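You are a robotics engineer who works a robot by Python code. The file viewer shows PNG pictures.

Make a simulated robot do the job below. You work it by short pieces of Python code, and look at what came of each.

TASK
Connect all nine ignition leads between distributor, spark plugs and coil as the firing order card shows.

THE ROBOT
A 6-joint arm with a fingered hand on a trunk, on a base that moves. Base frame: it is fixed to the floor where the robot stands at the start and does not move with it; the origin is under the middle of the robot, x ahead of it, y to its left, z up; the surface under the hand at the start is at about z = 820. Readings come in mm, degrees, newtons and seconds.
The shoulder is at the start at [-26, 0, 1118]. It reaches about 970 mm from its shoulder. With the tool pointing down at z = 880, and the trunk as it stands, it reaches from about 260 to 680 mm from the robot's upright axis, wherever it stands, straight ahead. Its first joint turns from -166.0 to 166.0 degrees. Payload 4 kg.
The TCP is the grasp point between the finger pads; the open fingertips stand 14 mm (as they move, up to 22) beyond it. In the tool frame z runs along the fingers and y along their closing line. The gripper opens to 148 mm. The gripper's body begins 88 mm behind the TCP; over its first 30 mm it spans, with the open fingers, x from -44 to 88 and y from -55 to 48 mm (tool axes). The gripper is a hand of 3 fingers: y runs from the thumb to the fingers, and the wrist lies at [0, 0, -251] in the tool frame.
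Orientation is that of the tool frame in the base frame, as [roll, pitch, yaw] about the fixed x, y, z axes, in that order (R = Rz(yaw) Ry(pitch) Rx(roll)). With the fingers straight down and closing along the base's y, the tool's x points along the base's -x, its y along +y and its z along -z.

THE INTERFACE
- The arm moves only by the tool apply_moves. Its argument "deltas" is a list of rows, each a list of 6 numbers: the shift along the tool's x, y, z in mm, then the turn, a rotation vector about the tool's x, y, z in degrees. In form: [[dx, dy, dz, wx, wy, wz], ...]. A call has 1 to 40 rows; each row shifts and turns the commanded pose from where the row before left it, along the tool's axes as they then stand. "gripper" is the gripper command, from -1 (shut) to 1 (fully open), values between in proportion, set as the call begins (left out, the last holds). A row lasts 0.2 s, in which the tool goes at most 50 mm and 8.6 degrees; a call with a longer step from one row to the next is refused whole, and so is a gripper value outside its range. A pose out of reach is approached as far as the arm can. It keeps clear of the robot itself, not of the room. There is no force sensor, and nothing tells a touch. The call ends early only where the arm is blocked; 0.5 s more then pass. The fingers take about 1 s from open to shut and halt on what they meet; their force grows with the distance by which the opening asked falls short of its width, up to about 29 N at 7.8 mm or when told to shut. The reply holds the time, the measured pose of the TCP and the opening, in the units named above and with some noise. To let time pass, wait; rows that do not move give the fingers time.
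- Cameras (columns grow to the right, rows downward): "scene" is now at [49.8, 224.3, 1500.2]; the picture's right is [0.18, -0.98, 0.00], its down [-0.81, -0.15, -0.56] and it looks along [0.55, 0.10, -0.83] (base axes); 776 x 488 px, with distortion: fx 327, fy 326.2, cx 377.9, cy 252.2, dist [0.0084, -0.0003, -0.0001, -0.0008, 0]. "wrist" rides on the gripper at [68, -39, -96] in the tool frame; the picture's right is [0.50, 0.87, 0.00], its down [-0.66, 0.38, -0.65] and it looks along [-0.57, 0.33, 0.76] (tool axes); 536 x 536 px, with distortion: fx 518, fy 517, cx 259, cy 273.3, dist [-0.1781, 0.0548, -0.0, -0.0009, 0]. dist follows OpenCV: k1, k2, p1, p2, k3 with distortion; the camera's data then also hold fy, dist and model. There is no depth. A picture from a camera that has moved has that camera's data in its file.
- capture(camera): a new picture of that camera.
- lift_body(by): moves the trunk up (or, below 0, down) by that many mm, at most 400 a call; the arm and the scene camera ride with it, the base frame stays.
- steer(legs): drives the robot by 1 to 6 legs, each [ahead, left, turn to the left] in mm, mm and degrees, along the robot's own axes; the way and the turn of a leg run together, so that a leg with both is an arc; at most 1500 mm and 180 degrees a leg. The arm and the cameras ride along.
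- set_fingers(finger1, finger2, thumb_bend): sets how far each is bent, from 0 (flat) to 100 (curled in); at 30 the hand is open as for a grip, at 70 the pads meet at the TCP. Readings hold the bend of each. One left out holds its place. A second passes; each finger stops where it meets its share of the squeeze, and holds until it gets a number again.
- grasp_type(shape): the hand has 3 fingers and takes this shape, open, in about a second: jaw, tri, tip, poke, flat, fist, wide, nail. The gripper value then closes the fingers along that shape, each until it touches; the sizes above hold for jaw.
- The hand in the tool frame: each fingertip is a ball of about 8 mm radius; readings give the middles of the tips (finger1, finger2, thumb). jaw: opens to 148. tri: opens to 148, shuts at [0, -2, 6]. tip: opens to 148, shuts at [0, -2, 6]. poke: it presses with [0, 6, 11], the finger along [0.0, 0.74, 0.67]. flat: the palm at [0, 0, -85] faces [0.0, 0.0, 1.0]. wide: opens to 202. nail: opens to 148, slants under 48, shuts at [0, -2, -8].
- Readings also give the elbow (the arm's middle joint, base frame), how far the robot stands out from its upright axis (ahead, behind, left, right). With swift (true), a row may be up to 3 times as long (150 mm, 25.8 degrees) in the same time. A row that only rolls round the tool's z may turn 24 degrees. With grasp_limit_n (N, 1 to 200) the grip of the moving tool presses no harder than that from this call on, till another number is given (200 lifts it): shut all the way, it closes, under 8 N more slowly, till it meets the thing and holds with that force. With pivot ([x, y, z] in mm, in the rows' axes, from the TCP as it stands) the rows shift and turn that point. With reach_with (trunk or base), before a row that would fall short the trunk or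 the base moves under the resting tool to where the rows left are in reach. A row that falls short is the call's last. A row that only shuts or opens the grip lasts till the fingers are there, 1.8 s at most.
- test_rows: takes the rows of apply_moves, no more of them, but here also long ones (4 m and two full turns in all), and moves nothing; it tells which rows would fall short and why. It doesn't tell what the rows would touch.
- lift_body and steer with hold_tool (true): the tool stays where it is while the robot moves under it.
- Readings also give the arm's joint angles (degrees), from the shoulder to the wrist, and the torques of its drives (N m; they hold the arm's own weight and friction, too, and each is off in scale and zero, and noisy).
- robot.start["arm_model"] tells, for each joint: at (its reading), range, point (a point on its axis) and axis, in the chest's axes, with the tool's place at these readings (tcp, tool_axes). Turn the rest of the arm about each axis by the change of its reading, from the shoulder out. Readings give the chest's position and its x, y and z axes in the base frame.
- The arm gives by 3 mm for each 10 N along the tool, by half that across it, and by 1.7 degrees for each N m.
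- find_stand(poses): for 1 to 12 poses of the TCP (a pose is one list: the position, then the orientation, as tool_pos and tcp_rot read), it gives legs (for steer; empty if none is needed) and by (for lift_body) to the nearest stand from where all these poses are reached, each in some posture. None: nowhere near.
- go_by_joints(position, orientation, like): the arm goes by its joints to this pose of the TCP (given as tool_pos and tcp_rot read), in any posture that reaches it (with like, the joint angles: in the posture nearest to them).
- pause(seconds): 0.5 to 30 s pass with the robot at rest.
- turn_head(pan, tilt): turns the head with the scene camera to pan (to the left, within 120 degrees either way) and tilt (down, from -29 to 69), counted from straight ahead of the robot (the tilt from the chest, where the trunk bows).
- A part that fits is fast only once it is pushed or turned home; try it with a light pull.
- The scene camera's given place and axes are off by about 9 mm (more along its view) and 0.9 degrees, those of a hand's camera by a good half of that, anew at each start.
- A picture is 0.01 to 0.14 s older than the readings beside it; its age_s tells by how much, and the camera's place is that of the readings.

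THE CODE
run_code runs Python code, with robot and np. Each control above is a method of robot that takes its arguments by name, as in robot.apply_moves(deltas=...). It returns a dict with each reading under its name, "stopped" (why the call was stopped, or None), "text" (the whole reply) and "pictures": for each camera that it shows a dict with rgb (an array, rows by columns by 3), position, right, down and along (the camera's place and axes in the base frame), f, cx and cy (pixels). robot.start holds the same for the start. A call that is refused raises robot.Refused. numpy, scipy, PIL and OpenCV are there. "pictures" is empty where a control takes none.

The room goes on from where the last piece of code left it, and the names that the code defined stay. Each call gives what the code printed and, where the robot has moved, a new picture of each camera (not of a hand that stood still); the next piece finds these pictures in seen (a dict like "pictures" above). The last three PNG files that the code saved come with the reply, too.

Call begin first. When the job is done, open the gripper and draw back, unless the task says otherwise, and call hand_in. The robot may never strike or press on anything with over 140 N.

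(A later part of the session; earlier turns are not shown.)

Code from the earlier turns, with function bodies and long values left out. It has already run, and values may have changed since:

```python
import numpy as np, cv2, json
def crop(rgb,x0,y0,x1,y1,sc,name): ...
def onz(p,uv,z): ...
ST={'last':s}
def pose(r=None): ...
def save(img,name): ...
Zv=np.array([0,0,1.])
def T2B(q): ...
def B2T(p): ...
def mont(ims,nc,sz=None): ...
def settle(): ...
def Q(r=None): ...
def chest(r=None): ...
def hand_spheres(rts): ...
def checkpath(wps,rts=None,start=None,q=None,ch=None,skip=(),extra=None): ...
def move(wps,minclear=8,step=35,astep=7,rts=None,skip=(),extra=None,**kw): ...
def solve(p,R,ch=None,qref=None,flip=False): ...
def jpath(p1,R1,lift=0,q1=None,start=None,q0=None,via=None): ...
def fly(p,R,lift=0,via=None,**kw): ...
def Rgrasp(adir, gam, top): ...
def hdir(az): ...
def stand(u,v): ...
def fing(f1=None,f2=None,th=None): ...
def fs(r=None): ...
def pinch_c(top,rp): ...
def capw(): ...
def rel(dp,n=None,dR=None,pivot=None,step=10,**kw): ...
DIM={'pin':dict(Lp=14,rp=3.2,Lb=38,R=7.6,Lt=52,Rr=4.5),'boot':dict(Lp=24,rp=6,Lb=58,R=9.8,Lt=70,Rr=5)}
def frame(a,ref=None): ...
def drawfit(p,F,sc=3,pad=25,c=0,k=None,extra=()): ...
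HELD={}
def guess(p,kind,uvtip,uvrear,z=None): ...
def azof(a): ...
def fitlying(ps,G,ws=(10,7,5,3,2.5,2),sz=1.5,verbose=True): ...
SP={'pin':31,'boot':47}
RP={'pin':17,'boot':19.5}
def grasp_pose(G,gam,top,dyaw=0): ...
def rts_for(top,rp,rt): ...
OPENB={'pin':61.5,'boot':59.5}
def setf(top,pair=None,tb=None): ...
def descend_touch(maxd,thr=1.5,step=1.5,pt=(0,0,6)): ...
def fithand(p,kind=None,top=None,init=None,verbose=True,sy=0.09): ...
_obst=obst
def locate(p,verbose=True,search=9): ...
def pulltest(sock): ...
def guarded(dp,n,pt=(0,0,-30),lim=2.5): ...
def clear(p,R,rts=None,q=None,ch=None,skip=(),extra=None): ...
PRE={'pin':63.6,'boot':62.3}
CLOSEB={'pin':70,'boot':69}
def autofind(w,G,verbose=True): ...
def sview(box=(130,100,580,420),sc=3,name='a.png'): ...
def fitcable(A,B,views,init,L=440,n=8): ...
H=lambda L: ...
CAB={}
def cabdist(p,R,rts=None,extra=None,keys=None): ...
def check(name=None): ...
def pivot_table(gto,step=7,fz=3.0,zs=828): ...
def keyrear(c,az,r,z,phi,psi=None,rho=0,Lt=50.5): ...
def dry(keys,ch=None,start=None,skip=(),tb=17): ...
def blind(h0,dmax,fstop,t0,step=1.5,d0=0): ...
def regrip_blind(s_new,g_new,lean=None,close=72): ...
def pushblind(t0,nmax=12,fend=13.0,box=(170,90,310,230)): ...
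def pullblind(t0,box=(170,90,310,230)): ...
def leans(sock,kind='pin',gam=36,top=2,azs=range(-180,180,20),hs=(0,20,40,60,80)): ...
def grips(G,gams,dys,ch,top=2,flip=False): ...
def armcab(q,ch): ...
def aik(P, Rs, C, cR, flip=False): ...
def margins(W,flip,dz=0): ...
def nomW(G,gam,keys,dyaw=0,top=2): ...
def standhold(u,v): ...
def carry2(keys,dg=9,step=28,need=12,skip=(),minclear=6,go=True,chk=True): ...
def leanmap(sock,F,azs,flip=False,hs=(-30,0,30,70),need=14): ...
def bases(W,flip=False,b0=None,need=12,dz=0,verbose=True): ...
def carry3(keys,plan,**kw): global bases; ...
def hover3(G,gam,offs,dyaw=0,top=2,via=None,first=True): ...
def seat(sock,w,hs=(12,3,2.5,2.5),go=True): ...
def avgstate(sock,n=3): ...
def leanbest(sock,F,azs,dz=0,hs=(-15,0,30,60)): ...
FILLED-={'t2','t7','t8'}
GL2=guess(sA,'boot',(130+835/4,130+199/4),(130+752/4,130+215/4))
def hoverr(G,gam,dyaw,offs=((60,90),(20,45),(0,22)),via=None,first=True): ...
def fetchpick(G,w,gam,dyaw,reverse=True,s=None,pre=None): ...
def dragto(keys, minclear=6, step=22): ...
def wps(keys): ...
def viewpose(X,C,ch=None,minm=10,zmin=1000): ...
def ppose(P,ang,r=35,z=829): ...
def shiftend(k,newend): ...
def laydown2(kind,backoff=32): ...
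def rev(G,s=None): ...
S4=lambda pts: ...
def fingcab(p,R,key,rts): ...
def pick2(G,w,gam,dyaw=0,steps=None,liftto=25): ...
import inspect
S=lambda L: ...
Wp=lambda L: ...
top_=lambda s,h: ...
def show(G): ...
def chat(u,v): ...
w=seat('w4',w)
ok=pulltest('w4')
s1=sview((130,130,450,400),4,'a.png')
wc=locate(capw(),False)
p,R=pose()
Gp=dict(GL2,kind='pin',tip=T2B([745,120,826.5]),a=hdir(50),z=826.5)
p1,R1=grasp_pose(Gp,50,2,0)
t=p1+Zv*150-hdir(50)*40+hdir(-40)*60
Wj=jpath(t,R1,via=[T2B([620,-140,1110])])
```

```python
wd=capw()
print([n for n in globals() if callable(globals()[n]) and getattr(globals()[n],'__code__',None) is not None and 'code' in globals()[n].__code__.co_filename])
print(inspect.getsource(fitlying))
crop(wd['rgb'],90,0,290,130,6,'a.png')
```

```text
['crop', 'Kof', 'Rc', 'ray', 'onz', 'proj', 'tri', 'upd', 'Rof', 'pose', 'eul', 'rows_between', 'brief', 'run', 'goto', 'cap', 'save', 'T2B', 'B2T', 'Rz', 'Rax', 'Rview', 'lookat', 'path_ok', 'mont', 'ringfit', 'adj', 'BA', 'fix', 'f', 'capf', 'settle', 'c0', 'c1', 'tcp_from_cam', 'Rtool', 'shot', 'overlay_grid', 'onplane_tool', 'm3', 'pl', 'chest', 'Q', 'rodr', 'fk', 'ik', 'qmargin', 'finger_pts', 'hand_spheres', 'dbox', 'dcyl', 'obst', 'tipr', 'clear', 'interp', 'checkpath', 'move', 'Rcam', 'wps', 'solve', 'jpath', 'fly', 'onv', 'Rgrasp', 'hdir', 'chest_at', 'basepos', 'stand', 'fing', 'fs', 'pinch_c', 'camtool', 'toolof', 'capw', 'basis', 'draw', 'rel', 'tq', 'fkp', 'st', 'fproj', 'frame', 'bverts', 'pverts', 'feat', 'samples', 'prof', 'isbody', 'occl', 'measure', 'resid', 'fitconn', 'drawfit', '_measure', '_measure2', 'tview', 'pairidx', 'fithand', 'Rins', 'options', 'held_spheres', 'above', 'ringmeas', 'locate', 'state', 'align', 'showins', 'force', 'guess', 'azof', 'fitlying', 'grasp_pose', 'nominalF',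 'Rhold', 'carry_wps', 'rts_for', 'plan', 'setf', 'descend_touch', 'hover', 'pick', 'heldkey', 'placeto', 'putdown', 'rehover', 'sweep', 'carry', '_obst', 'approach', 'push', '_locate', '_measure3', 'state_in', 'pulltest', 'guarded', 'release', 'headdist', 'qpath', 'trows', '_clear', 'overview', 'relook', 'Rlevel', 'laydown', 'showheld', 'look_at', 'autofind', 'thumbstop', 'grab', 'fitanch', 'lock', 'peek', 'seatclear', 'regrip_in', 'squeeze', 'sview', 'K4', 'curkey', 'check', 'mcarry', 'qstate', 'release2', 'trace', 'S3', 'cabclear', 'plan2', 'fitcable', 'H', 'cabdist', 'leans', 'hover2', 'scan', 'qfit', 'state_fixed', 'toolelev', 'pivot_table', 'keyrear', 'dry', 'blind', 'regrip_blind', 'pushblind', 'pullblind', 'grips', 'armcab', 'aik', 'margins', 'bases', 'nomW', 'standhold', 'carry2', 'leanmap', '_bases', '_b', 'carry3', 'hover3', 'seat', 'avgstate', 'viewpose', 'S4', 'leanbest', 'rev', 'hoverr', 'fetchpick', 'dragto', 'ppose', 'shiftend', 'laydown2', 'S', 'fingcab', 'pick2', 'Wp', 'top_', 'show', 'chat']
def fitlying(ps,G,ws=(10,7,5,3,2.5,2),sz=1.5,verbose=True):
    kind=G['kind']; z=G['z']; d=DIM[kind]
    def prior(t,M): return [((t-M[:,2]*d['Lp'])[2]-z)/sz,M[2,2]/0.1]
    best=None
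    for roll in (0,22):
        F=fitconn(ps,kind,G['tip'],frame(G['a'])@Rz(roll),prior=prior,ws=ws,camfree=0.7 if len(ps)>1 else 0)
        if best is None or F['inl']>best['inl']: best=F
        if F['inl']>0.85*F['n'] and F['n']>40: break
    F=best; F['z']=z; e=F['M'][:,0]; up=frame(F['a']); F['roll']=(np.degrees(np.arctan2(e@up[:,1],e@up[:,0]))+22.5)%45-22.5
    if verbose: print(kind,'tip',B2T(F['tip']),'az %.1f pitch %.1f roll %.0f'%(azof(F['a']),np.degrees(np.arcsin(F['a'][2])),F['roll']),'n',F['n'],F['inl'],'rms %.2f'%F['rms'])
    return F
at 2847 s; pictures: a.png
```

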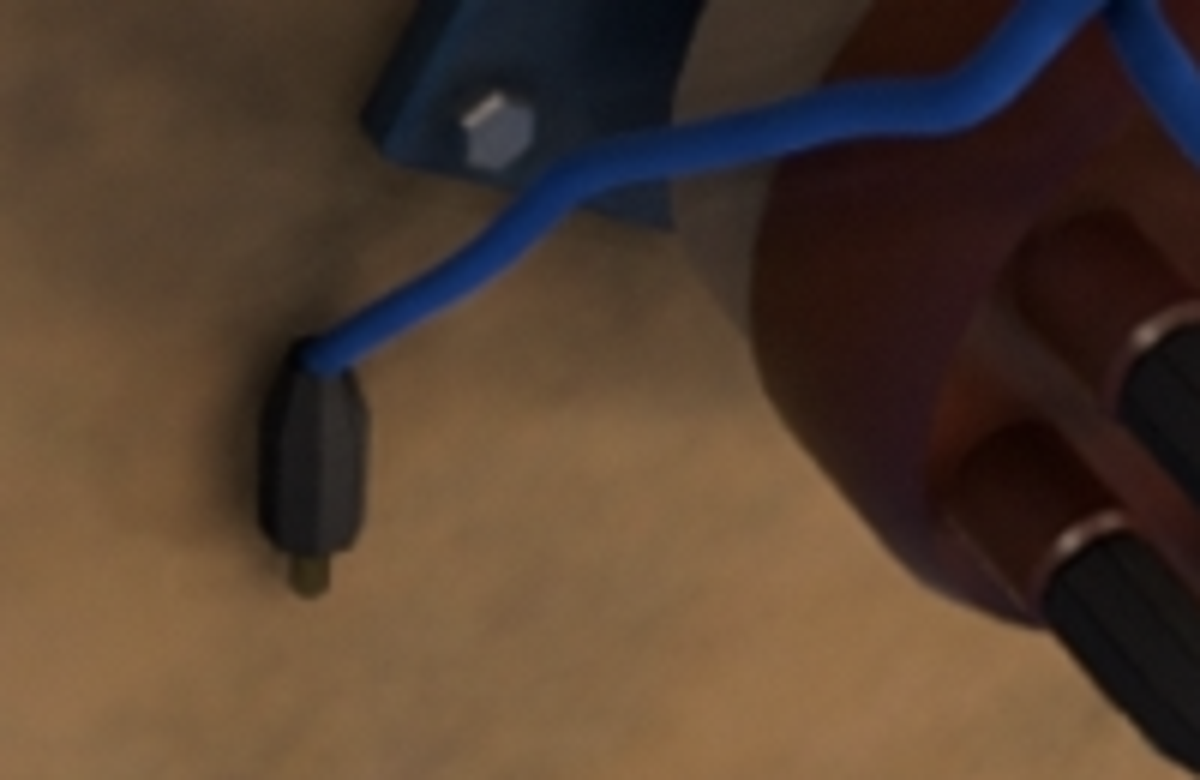

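```python
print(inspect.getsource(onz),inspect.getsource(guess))
tip=onz(wd,(90+310/6,597/6),826.3) if onz.__code__.co_argcount==3 else onz(wd,90+310/6,597/6,826.3)
rear=onz(wd,(90+312/6,350/6),826.3) if onz.__code__.co_argcount==3 else onz(wd,90+312/6,350/6,826.3)
a=(tip-rear)/np.linalg.norm(tip-rear); print(B2T(tip),B2T(rear),np.linalg.norm(tip-rear),azof(a))
GP=autofind(wd,dict(kind='pin',tip=tip,a=a,M=frame(a),z=826.3)); save(drawfit(wd,GP,k=0),'a.png')
S=lambda L:[(130+x/4,130+y/4) for x,y in L]
CAB[4]=fitcable(top_('w4',43),B2T(GP['tip']-GP['a']*50),[(s1,S([(862,625),(840,575),(800,510),(760,450),(720,405),(697,393),(665,398),(635,410),(610,408)])),(wc,[(270,75),(295,115),(308,170),(313,225),(298,272),(265,292),(215,318),(185,318),(150,300),(125,297),(95,275),(65,264)]),(wd,[(90+x/6,y/6) for x,y in [(320,355),(450,280),(570,180),(750,130),(950,100),(1060,10)]])],[(400,35,1010),(480,45,1020),(560,60,980),(640,70,900)])
```

```text
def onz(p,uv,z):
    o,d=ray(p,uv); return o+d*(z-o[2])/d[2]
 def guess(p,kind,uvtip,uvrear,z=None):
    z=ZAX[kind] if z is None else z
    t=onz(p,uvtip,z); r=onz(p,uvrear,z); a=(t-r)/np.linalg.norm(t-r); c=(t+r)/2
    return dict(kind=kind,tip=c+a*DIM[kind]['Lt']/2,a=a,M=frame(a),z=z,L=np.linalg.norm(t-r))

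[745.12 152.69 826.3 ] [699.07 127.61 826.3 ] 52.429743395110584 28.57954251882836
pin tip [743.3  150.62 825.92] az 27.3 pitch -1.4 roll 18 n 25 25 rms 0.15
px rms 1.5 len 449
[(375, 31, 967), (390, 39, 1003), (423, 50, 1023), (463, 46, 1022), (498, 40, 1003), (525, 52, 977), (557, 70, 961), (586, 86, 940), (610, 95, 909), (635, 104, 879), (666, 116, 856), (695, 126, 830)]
at 2847 s; pictures: a.png
```

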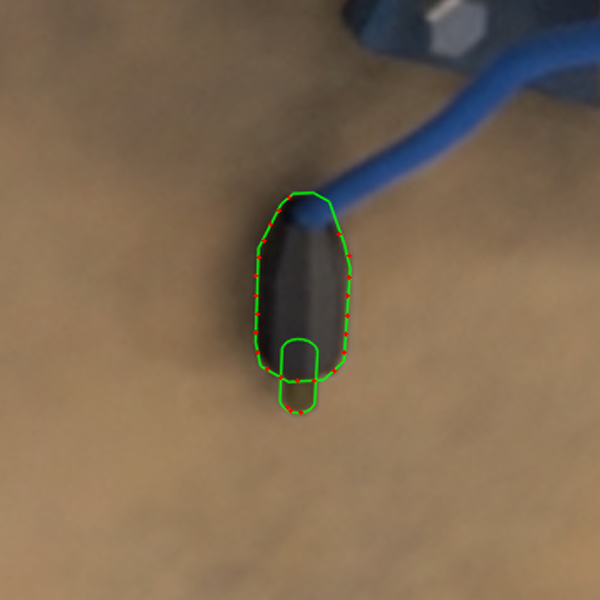

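```python
def grips2(G,gams,dys,ch,tb=45,rp=24):
    for dy in dys:
        for gam in gams:
            p,R=grasp_pose(G,gam,2,dy); so=[q for q in solve(p,R,ch) if q[4]>0]
            if not so: print(dy,gam,'no ik'); continue
            rts=rts_for(2,rp,tb); cd=cabdist(p,R,rts); print(dy,gam,so[0].round(0),clear(p,R,rts,so[0],ch,skip=('table',)),{k:v for k,v in cd.items() if v[0]<25},'arm',armcab(so[0],ch))
grips2(GP,(45,55,65,72),(0,15,30),chat(125,-70))
print(hand_spheres(rts_for(2,24,45)).round(0))
```

```text
0 45 [-15.  43. 107. 161.  23.   7.] (-21.4, 'dist', 30) {5: (-27, 39), 4: (-14, 36)} arm (-27, '5')
0 55 [-16.  43. 100. 137.   7.  32.] (-18.4, 'dist', 30) {6: (19, 37), 5: (-19, 40), 2: (4, 40), 4: (0, 27)} arm (-20, '5')
0 65 [-17.  44.  92.  11.  12. 158.] (-13.4, 'dist', 29) {6: (9, 37), 5: (8, 40), 2: (0, 40), 4: (14, 0)} arm (-1, '2')
0 72 [-17.  46.  85.   2.  24. 168.] (-8.4, 'dist', 29) {6: (13, 37), 2: (14, 40), 4: (13, 0)} arm (10, '2')
15 45 [-10.  45. 103. 125.  26.  27.] (-8.9, 'dist', 12) {5: (7, 40), 4: (-8, 29)} arm (7, '5')
15 55 [-12.  44.  98.  90.  15.  64.] (-8.4, 'dist', 12) {5: (10, 40), 4: (5, 28)} arm (9, '5')
15 65 [-14.  45.  90.  33.  18. 122.] (-7.4, 'dist', 12) {4: (9, 9)} arm (25, '2')
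15 72 [-16.  47.  83.  13.  27. 142.] (-6.1, 'dist', 12) {6: (24, 37), 4: (9, 8)} arm (25, '2')
30 45 [-6. 47. 96. 95. 33. 42.] (-0.7, 'distbase', 11) {4: (-9, 13)} arm (46, '5')
30 55 [-9. 46. 92. 70. 26. 69.] (3.4, 'dist', 12) {4: (-5, 13)} arm (42, '5')
30 65 [-12.  46.  86.  37.  27. 103.] (1.9, 'dist', 12) {4: (2, 12)} arm (46, '5')
30 72 [-14.  48.  80.  20.  32. 121.] (1.1, 'dist', 12) {4: (4, 9)} arm (39, '2')
[[  21.   12.    6.    8.]
 [  26.   15.   -3.   10.]
 [  31.   18.  -13.   10.]
 [  38.   22.  -28.   10.]
 [  44.   25.  -43.   11.]
 [  40.   23.  -59.   10.]
 [  36.   21.  -75.   10.]
 [  32.   18.  -91.   11.]
 [ -21.   12.    6.    8.]
 [ -26.   15.   -3.   10.]
 [ -31.   18.  -13.   10.]
 [ -38.   22.  -28.   10.]
 [ -44.   25.  -43.   11.]
 [ -40.   23.  -59.   10.]
 [ -36.   21.  -75.   10.]
 [ -32.   18.  -91.   11.]
 [   0.  -45.    6.    8.]
 [   0.  -48.   -4.   10.]
 [   0.  -52.  -15.   10.]
 [   0.  -54.  -30.   10.]
 [   0.  -57.  -45.   11.]
 [   0.  -50.  -61.   10.]
 [   0.  -44.  -76.   10.]
 [   0.  -37.  -91.   11.]
 [  36.    0. -106.   15.]
 [  31.   18. -106.   15.]
 [  18.   31. -106.   15.]
 [   0.   36. -106.   15.]
 [ -18.   31. -106.   15.]
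 [ -31.   18. -106.   15.]
 [ -36.    0. -106.   15.]
 [ -31.  -18. -106.   15.]
 [ -18.  -31. -106.   15.]
 [  -0.  -36. -106.   15.]
 [  18.  -31. -106.   15.]
 [  31.  -18. -106.   15.]
 [   0.    0. -128.   42.]
 [   0.    0. -165.   34.]
 [   0.    0. -195.   38.]
 [   0.    0. -225.   42.]
 [   0.    0. -251.   58.]
 [  76.  -44. -117.   22.]
 [  60.  -35. -135.   14.]]
at 2847 s; pictures: none, as the robot has not moved
```

```python
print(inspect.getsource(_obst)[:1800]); print(SP,RP,DIM,OPENB,CLOSEB)
def at_s(G,s): return dict(G,tip=G['tip']+G['a']*(SP[G['kind']]-s))
grips2(at_s(GP,26),(55,62,68),(25,32),chat(110,-67),rp=26)
```

```text
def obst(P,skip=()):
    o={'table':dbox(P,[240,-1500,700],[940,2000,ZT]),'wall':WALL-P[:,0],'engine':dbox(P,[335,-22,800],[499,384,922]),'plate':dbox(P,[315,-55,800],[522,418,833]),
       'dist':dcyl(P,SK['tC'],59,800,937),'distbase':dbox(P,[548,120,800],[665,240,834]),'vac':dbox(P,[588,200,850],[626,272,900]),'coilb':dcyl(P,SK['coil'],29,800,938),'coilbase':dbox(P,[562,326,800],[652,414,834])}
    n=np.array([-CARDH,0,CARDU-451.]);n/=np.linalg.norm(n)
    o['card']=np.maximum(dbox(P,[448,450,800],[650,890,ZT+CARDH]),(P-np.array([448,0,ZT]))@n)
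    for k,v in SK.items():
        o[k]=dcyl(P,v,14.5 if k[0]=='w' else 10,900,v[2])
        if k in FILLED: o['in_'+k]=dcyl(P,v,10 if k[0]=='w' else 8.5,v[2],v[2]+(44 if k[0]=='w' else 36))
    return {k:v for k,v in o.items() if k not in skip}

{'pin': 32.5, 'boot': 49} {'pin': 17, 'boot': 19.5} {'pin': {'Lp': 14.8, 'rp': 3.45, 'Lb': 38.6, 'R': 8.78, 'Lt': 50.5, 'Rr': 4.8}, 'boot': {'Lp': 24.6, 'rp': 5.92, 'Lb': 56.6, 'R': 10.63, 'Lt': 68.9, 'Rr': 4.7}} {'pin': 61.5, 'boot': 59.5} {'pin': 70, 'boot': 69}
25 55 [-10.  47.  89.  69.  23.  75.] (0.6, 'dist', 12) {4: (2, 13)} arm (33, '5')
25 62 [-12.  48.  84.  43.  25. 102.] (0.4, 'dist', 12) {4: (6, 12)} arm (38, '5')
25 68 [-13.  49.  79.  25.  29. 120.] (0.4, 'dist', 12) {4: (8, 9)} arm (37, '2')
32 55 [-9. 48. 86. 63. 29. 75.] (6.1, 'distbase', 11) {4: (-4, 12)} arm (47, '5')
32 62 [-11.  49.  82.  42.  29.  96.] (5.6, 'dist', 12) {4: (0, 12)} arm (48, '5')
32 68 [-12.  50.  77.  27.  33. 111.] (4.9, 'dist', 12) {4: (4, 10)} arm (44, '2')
at 2847 s; pictures: none, as the robot has not moved
```

```python
def hover4(G,gam,dyaw,offs,s=None,sideaz=None,first=True,via=None,tb=48):
    ims=[]
    for i,(side,h) in enumerate(offs):
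        p,R=grasp_pose(at_s(G,s) if s else G,gam,2,dyaw); setf(2,55 if h>30 else 59,tb); t=p+Zv*h+hdir(sideaz)*side
        print('  cab',{k:v for k,v in cabdist(t,R).items() if v[0]<15},clear(t,R,skip=('table',)))
        if i==0 and first: fly(t,R,via=via,step=30)
        else: move([(t,R)],step=12,astep=5,minclear=2)
        settle(); w=capw(); G=autofind(w,G); ims.append(drawfit(w,G,k=0)); save(mont(ims,len(ims),(500,500)),'a.png')
        assert G['inl']>0.7*G['n'] and G['n']>22
    return G,w
p,R=grasp_pose(at_s(GP,26),62,2,32); Wj=jpath(p+Zv*120+hdir(-33)*45,R,via=[T2B([680,-80,1090])]); print(checkpath(Wj),[min(cabdist(a,b).values())[0] for a,b in Wj])
GP,w=hover4(GP,62,32,[(45,120),(20,50)],s=26,sideaz=-33,via=[T2B([680,-80,1090])])
```

```text
{'ok': True, 'qm': 30.6, 'clear': (48.5, 'dist', 9), 'q': array([ -7.95,  42.16,  71.57,  30.11,  44.21, 109.17]), 'dq': np.float64(4.7)} [168, 170, 176, 177, 179, 184, 166, 144, 126, 112, 106, 100, 88, 86, 92, 91, 74, 57]
  cab {} (54.6, 'in_t6', 12)
pin tip [746.48 153.15 826.89] az 27.1 pitch 1.3 roll 1 n 61 58 rms 0.33
  cab {} (23.9, 'dist', 12)
pin tip [747.03 152.89 827.83] az 26.9 pitch 1.5 roll 3 n 88 86 rms 0.29
at 2859 s; pictures: scene, wrist, a.png
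```

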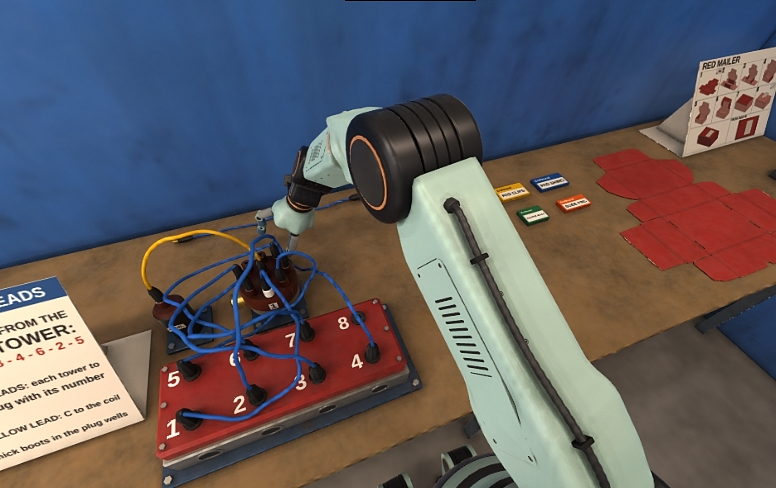

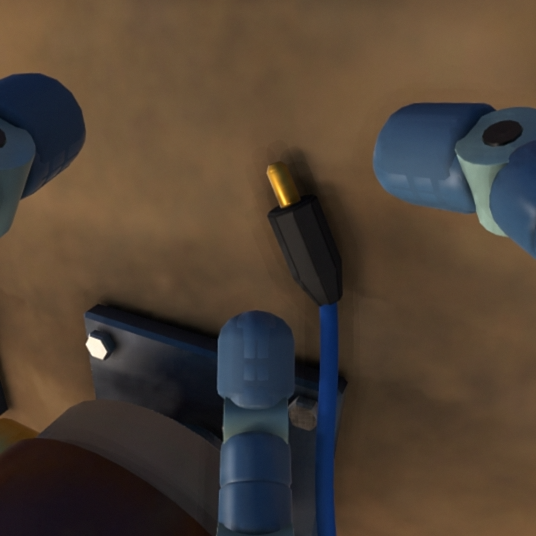

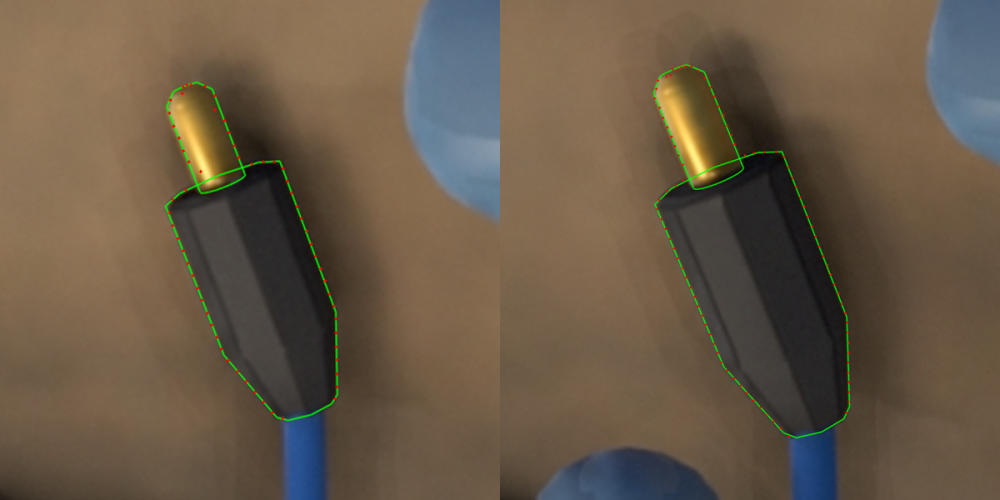

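```python
GP,w=hover4(GP,62,28,[(4,22)],s=27,sideaz=-33,first=False)
p,R=grasp_pose(at_s(GP,27),62,2,28); print(clear(p,R,rts_for(2,26,48),skip=('table',)))
w=fetchpick(at_s(GP,27),w,62,28,reverse=False,pre=60.3)
```

```text
cab {} (6.5, 'dist', 12)
pin tip [745.7  152.25 827.47] az 26.9 pitch 1.2 roll -1 n 93 88 rms 0.45
(2.5, 'dist', 12)
(2.4, 'dist', 12)
touch after 5.0 [0.2  0.73 2.73] [26.87 26.84 47.8 ]
bend [65.0, 66.0, 48.0] r [15.06 12.95 47.8 ] z [7.4 8.6 6.8] side [-4.31  2.97  0.1 ] gap 39.5
at 2877 s; pictures: scene, wrist, a.png
```

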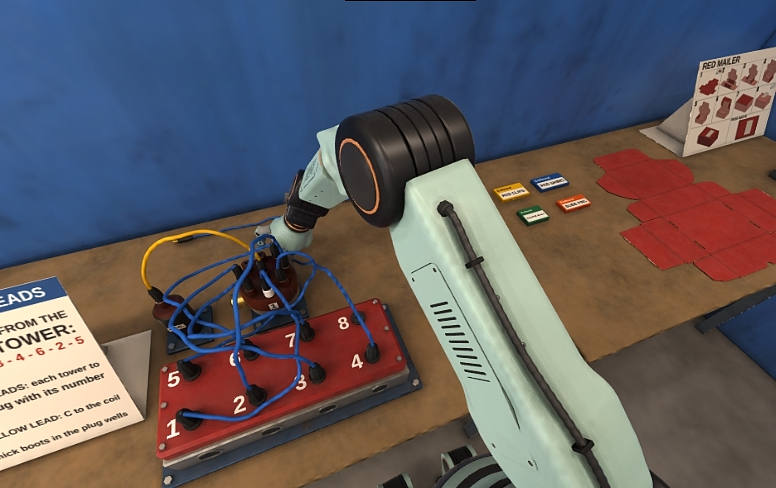

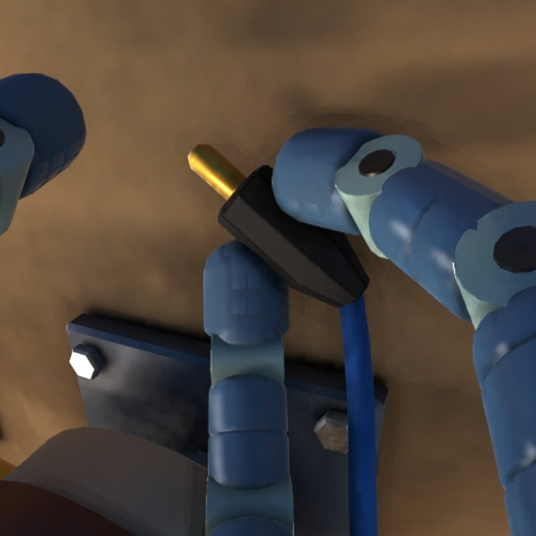

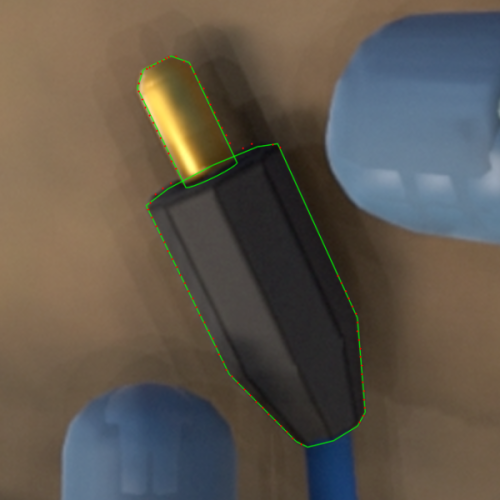

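```python
HELD.clear(); HELD.update(kind='pin',top=2,s=27,g=61); HELD['F']=fithand(capw()); F=HELD['F']
p0,R0=pose(); c=pinch_c(2,15); print(B2T(p0+R0@c))
W=[]
for (u,v,z,hd,gam) in [(735,122,850,53,62),(750,100,850,48,56),(757,88,848,44,46),(758,85,847,43,38)]:
    R=Rgrasp((hdir(hd),-Zv),gam,2); W.append((T2B([u,v,z])-R@c,R))
print(checkpath(W),[{k:v for k,v in cabdist(a,b).items() if v[0]<25} for a,b in W])
move(W,step=12,astep=4,minclear=3); settle(); F,im=check('a.png'); s1=sview((130,130,450,400),3,'b.png')
```

```text
in hand: tip [  2.3  -18.51  22.99] gam 63.6 yaw 2.8 s 26.7 off [-0.42  3.45] n 79 77 rms 0.29
[720.99 142.4  849.29]
{'ok': True, 'qm': 51.1, 'clear': (14.6, 'dist', 12), 'q': array([ -1.88,  48.09,  94.76, 112.9 ,  34.03,  34.5 ]), 'dq': np.float64(12.6)} [{4: (16, 12)}, {}, {}, {}]
  gam 62.8 yaw 2.6 s 26.7 off 3.5 77 88 side [-4.3  3.   0.1] r [15.1 12.9 47.8]
at 2881 s; pictures: scene, wrist, a.png, b.png
```

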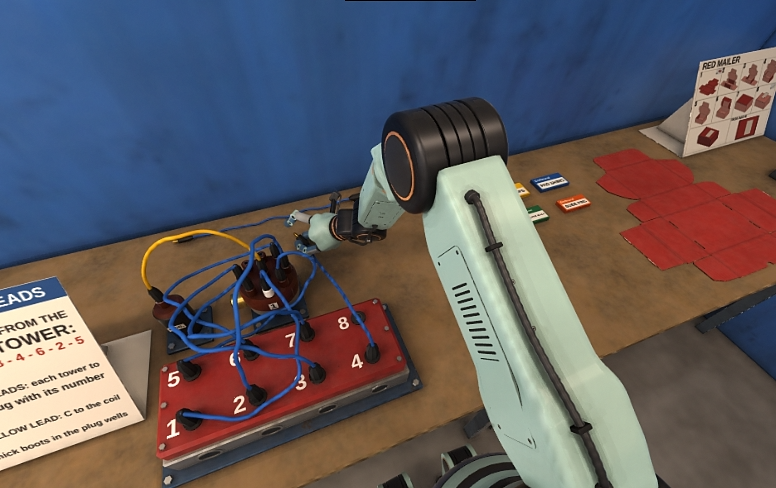

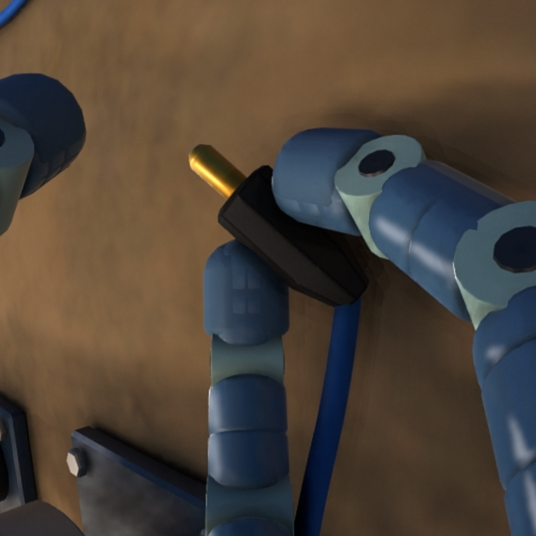

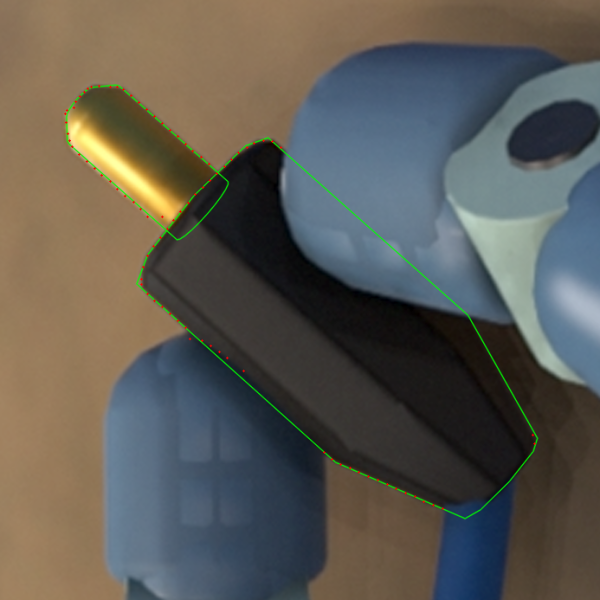

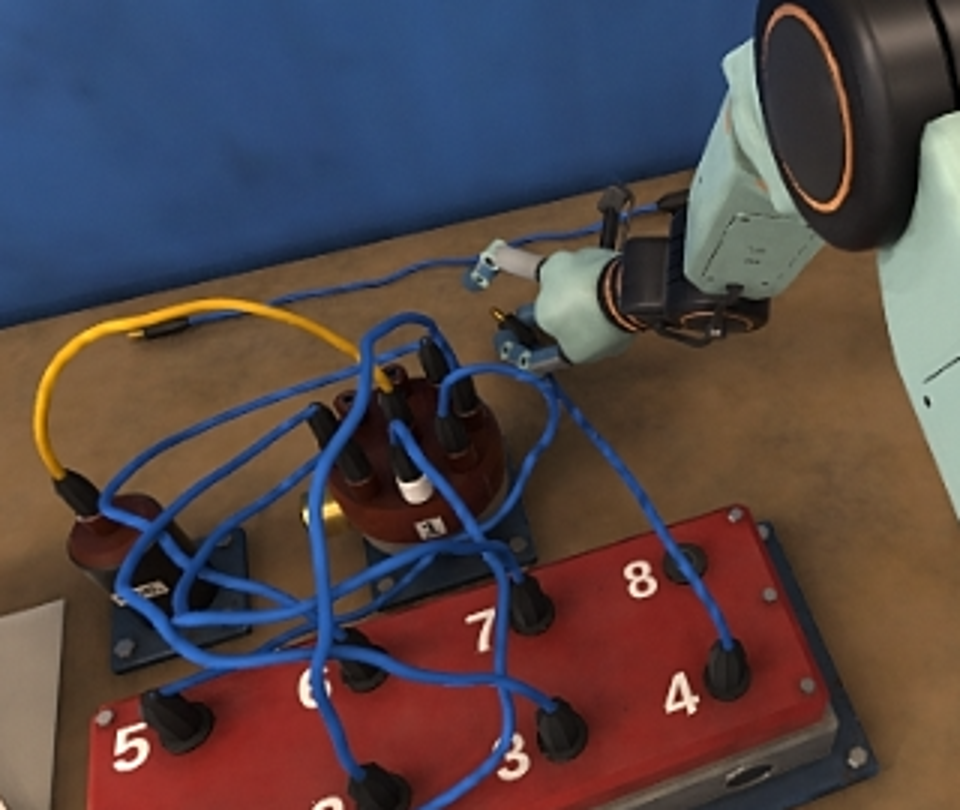

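```python
R=Rgrasp((hdir(40),-Zv),38,2); move([(T2B([745,78,841])-R@c,R)],step=10,astep=4,minclear=2,skip=('table',)); settle()
dd,Fo,t0=descend_touch(12,thr=2.5,step=1.2); print(dd,Fo); F,im=check(); 
fing(62.5,62.5,None); settle(); p,R=pose(); cc=p+R@c; print(B2T(cc))
w=capw(); GP=autofind(w,dict(GP,tip=np.r_[(cc+hdir(40)*24)[:2],826.5],a=hdir(40))); save(drawfit(w,GP,k=0),'a.png'); print('s now',(GP['tip']-cc)@GP['a'],'side',(GP['tip']-cc)@np.cross(Zv,GP['a']))
```

```text
11.999999999999998 [1.92 1.43 2.64]
  gam 53.8 yaw 2.8 s 27.4 off 2.1 73 87 side [-4.6  3.8  0.1] r [14.2 12.4 47.8]
[744.89  78.95 829.7 ]
pin tip [768.68  88.91 833.22] az 18.3 pitch 16.0 roll 4 n 87 66 rms 0.66
s now 25.682318303884333 side 1.8872566197830942
at 2895 s; pictures: scene, wrist, a.png
```

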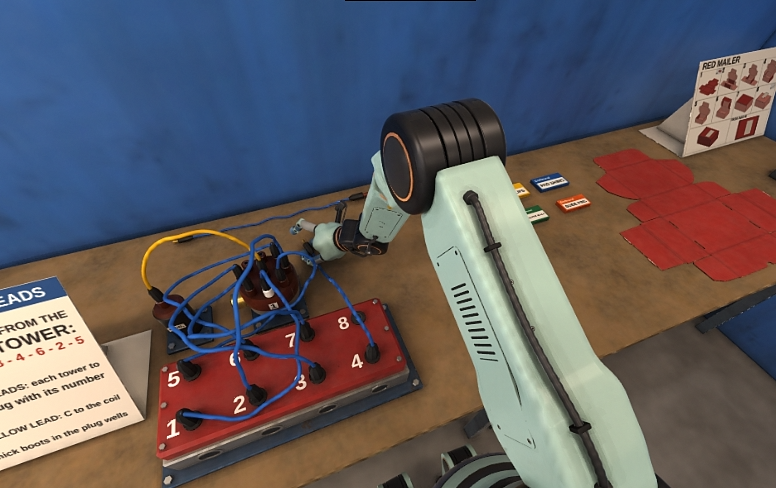

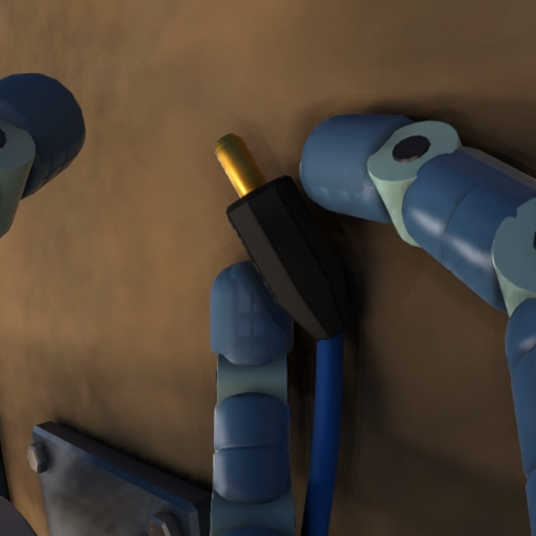

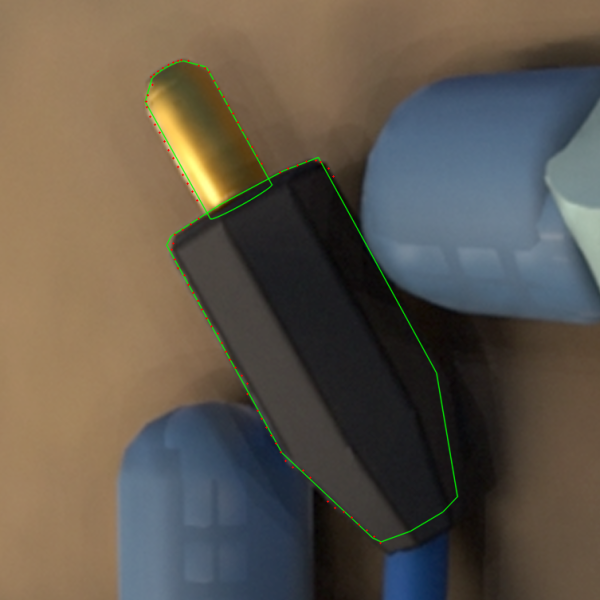

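```python
rel([0,0,2]); fing(59,59,None); settle(); rel([0,0,12],step=6); settle()
w=capw(); GP=autofind(w,GP); save(drawfit(w,GP,k=0),'a.png'); p,R=pose(); cc=p+R@c; print(B2T(cc),'s now',(GP['tip']-cc)@GP['a'],'side',(GP['tip']-cc)@np.cross(Zv,GP['a']))
```

```text
pin tip [769.42  84.06 826.12] az 18.4 pitch -1.3 roll 1 n 74 66 rms 0.47
[743.    77.55 843.6 ] s now 27.52879033335557 side -2.1493665636891257
at 2899 s; pictures: scene, wrist, a.png
```

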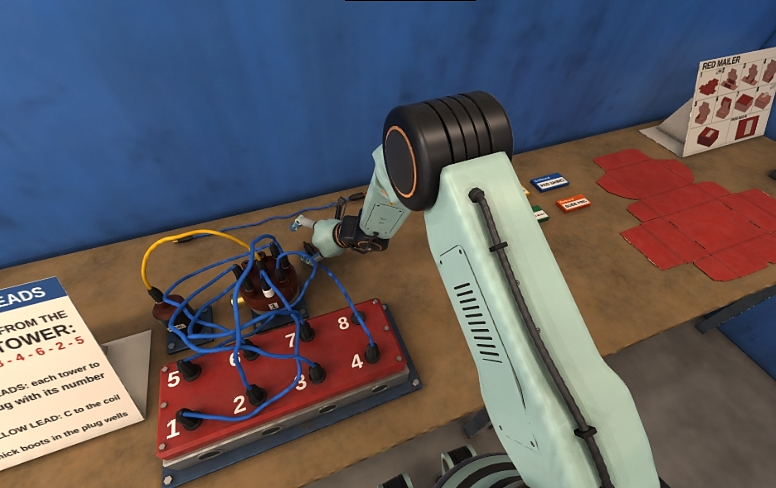

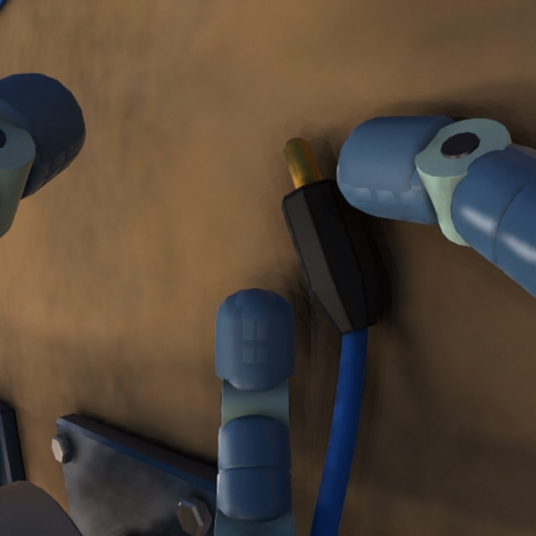

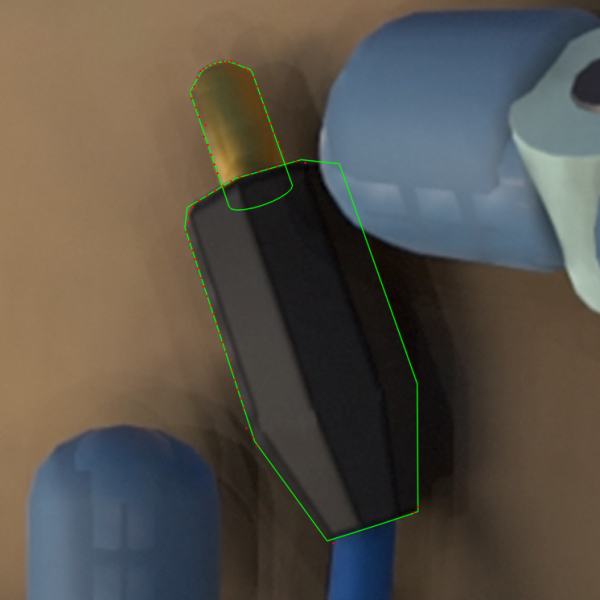

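```python
grips2(GP,(38,),(5,10,14),chest(),tb=48)
p,R=grasp_pose(GP,38,2,10); move([(p+Zv*15,R)],step=8,astep=3,minclear=2); settle()
w=capw(); GP=autofind(w,GP); save(drawfit(w,GP,k=0),'a.png'); s1=sview((130,130,450,400),3,'b.png'); print(Q())
```

```text
5 38 [ -7.  46. 105. 157.  33.   8.] (18.7, 'distbase', 12) {5: (24, 40), 4: (5, 40)} arm (5, '4')
10 38 [ -6.  47. 104. 147.  33.  14.] (23.0, 'distbase', 12) {4: (16, 12)} arm (20, '4')
14 38 [ -4.  47. 103. 138.  34.  18.] (26.9, 'distbase', 12) {4: (20, 12)} arm (32, '4')
pin tip [769.15  84.63 826.71] az 17.8 pitch -0.5 roll 1 n 77 72 rms 0.35
[ -5.7  44.7 105.1 146.4  31.9  14.2]
at 2901 s; pictures: scene, wrist, a.png, b.png
```

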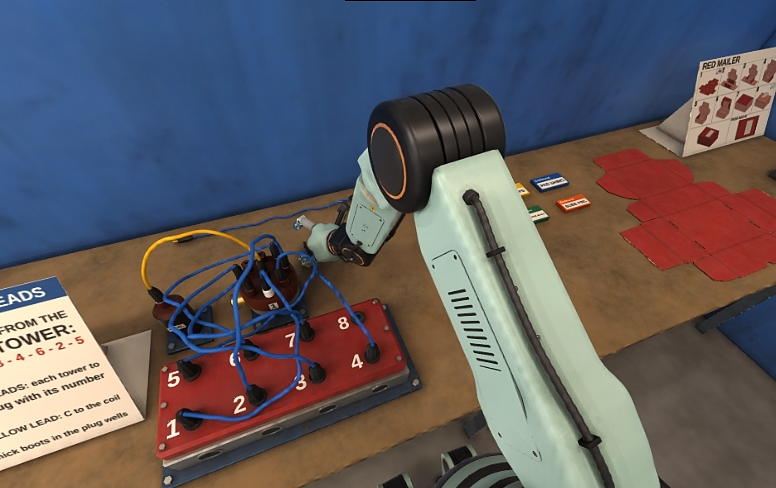

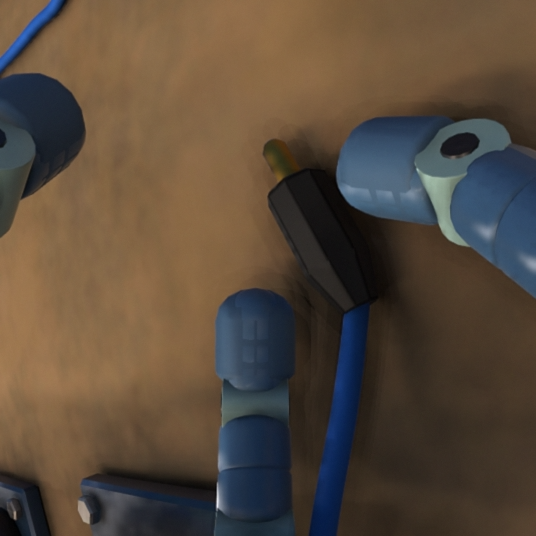

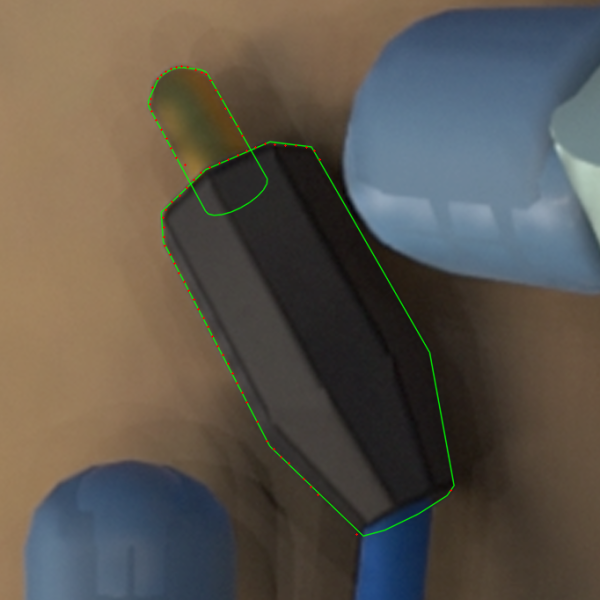

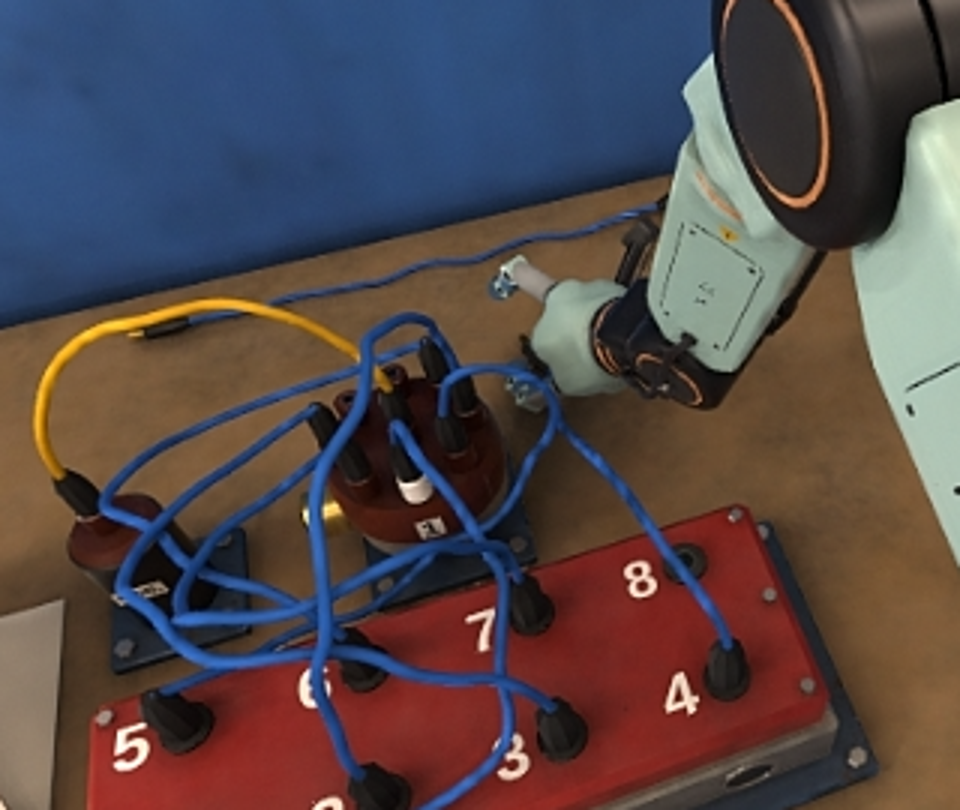

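```python
PRE['pin']=62.8
try: w=pick2(GP,w,37,10,steps=(65,67,68.5,70),liftto=22)
finally: PRE['pin']=63.6
F=HELD.get('F'); print(F and (F['g'],F['s'],F['inl'],F['n']))
```

```text
(20.1, 'distbase', 12)
touch after 4.0 [0.16 0.06 2.87] [21.92 22.37 47.8 ]
bend [65.0, 63.0, 48.0] r [17.23 19.83 47.8 ] z [6.1 7.  6.8] side [ 4.25 -1.14  0.1 ] gap 46.4
bend [66.0, 66.0, 48.0] r [14.45 14.8  47.8 ] z [7.1 7.3 6.8] side [ 0.43 -1.04  0.1 ] gap 42.9
bend [67.0, 67.0, 48.0] r [12.08 12.8  47.8 ] z [6.5 7.5 6.8] side [-3.28  2.43  0.1 ] gap 38.0
bend [67.0, 67.0, 48.0] r [12.15 11.56 47.8 ] z [7.4 8.2 6.8] side [-1.36  2.98  0.1 ] gap 39.5
bend [69.0, 68.0, 48.0] r [10.94 10.94 47.8 ] z [6.2 5.9 6.8] side [-3.66  3.66  0.1 ] gap 36.3
in hand: tip [  1.68 -13.09  30.72] gam 32.4 yaw 3.2 s 29.1 off [0.05 0.24] n 25 18 rms 0.72
(32.42118802814234, 29.11929745599144, 18, 25)
at 2921 s; pictures: scene, wrist, a.png
```

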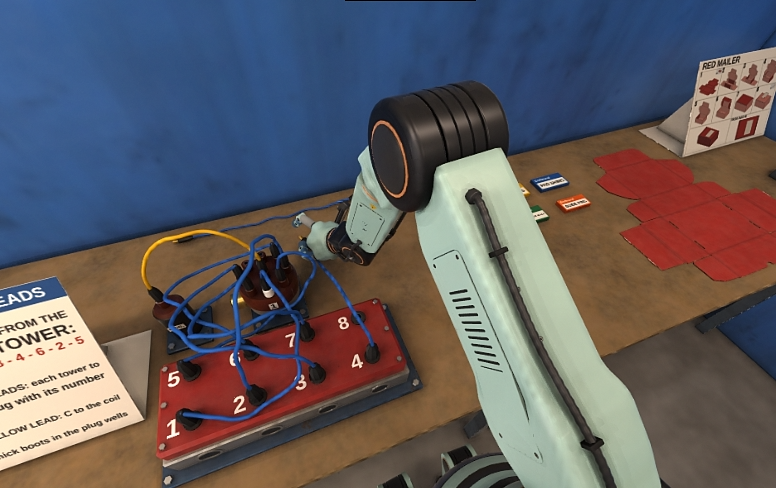

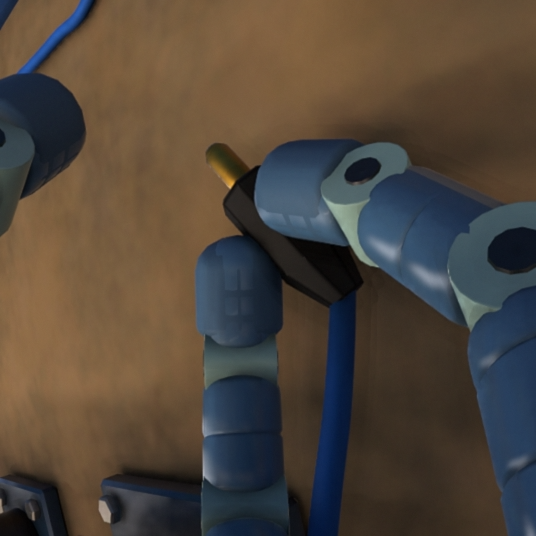

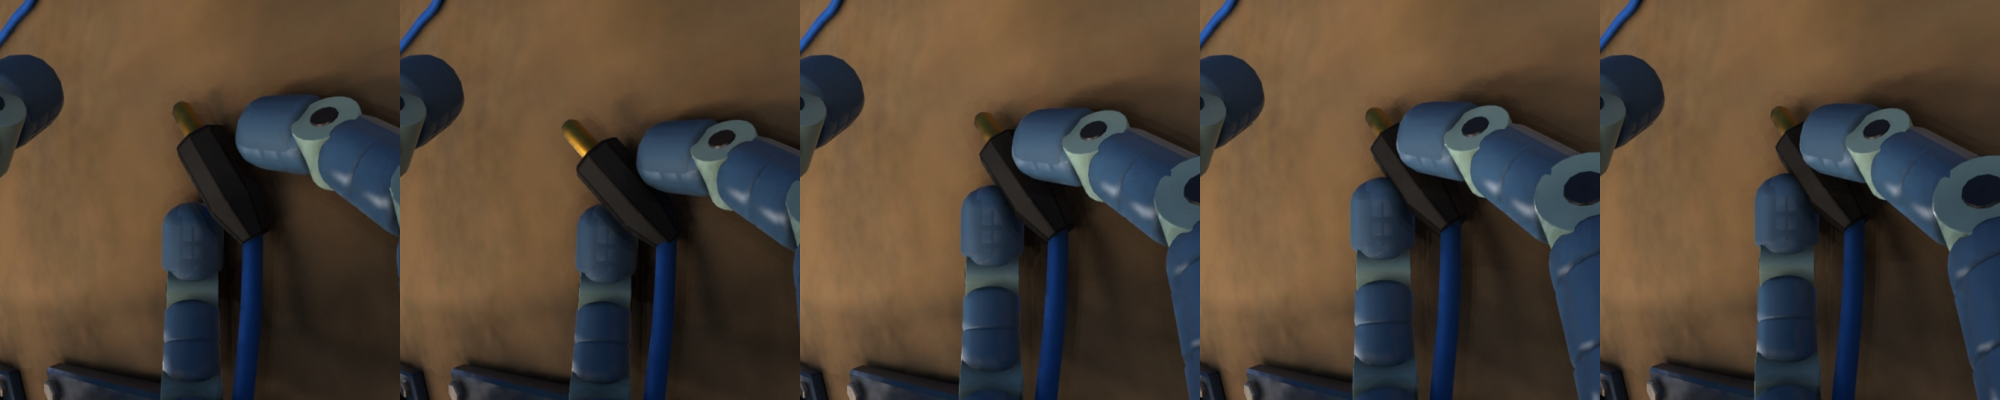

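```python
rel([0,0,-17],step=8); settle(); print(descend_touch(8,thr=1.4,step=1.0)[:2]); p,R=pose(); print(B2T(p+R@c))
fing(63,63,None); rel([0,0,1.5]); fing(59.5,59.5,None); rel([0,0,9],step=5); settle()
w=capw(); GP=autofind(w,GP); save(drawfit(w,GP,k=0),'a.png'); p,R=pose(); print(B2T(p+R@c), [B2T(p+R@t) for t in np.array(ST['last']['fingertips'])[:2]])
```

```text
(5.0, array([0.83, 0.15, 2.26]))
[739.35  75.63 831.1 ]
pin tip [771.7   90.64 826.2 ] az 27.0 pitch -0.0 roll 1 n 76 71 rms 0.36
[738.84  74.75 840.  ] [array([746.9 ,  50.86, 835.09]), array([724.23,  94.76, 835.24])]
at 2931 s; pictures: scene, wrist, a.png
```

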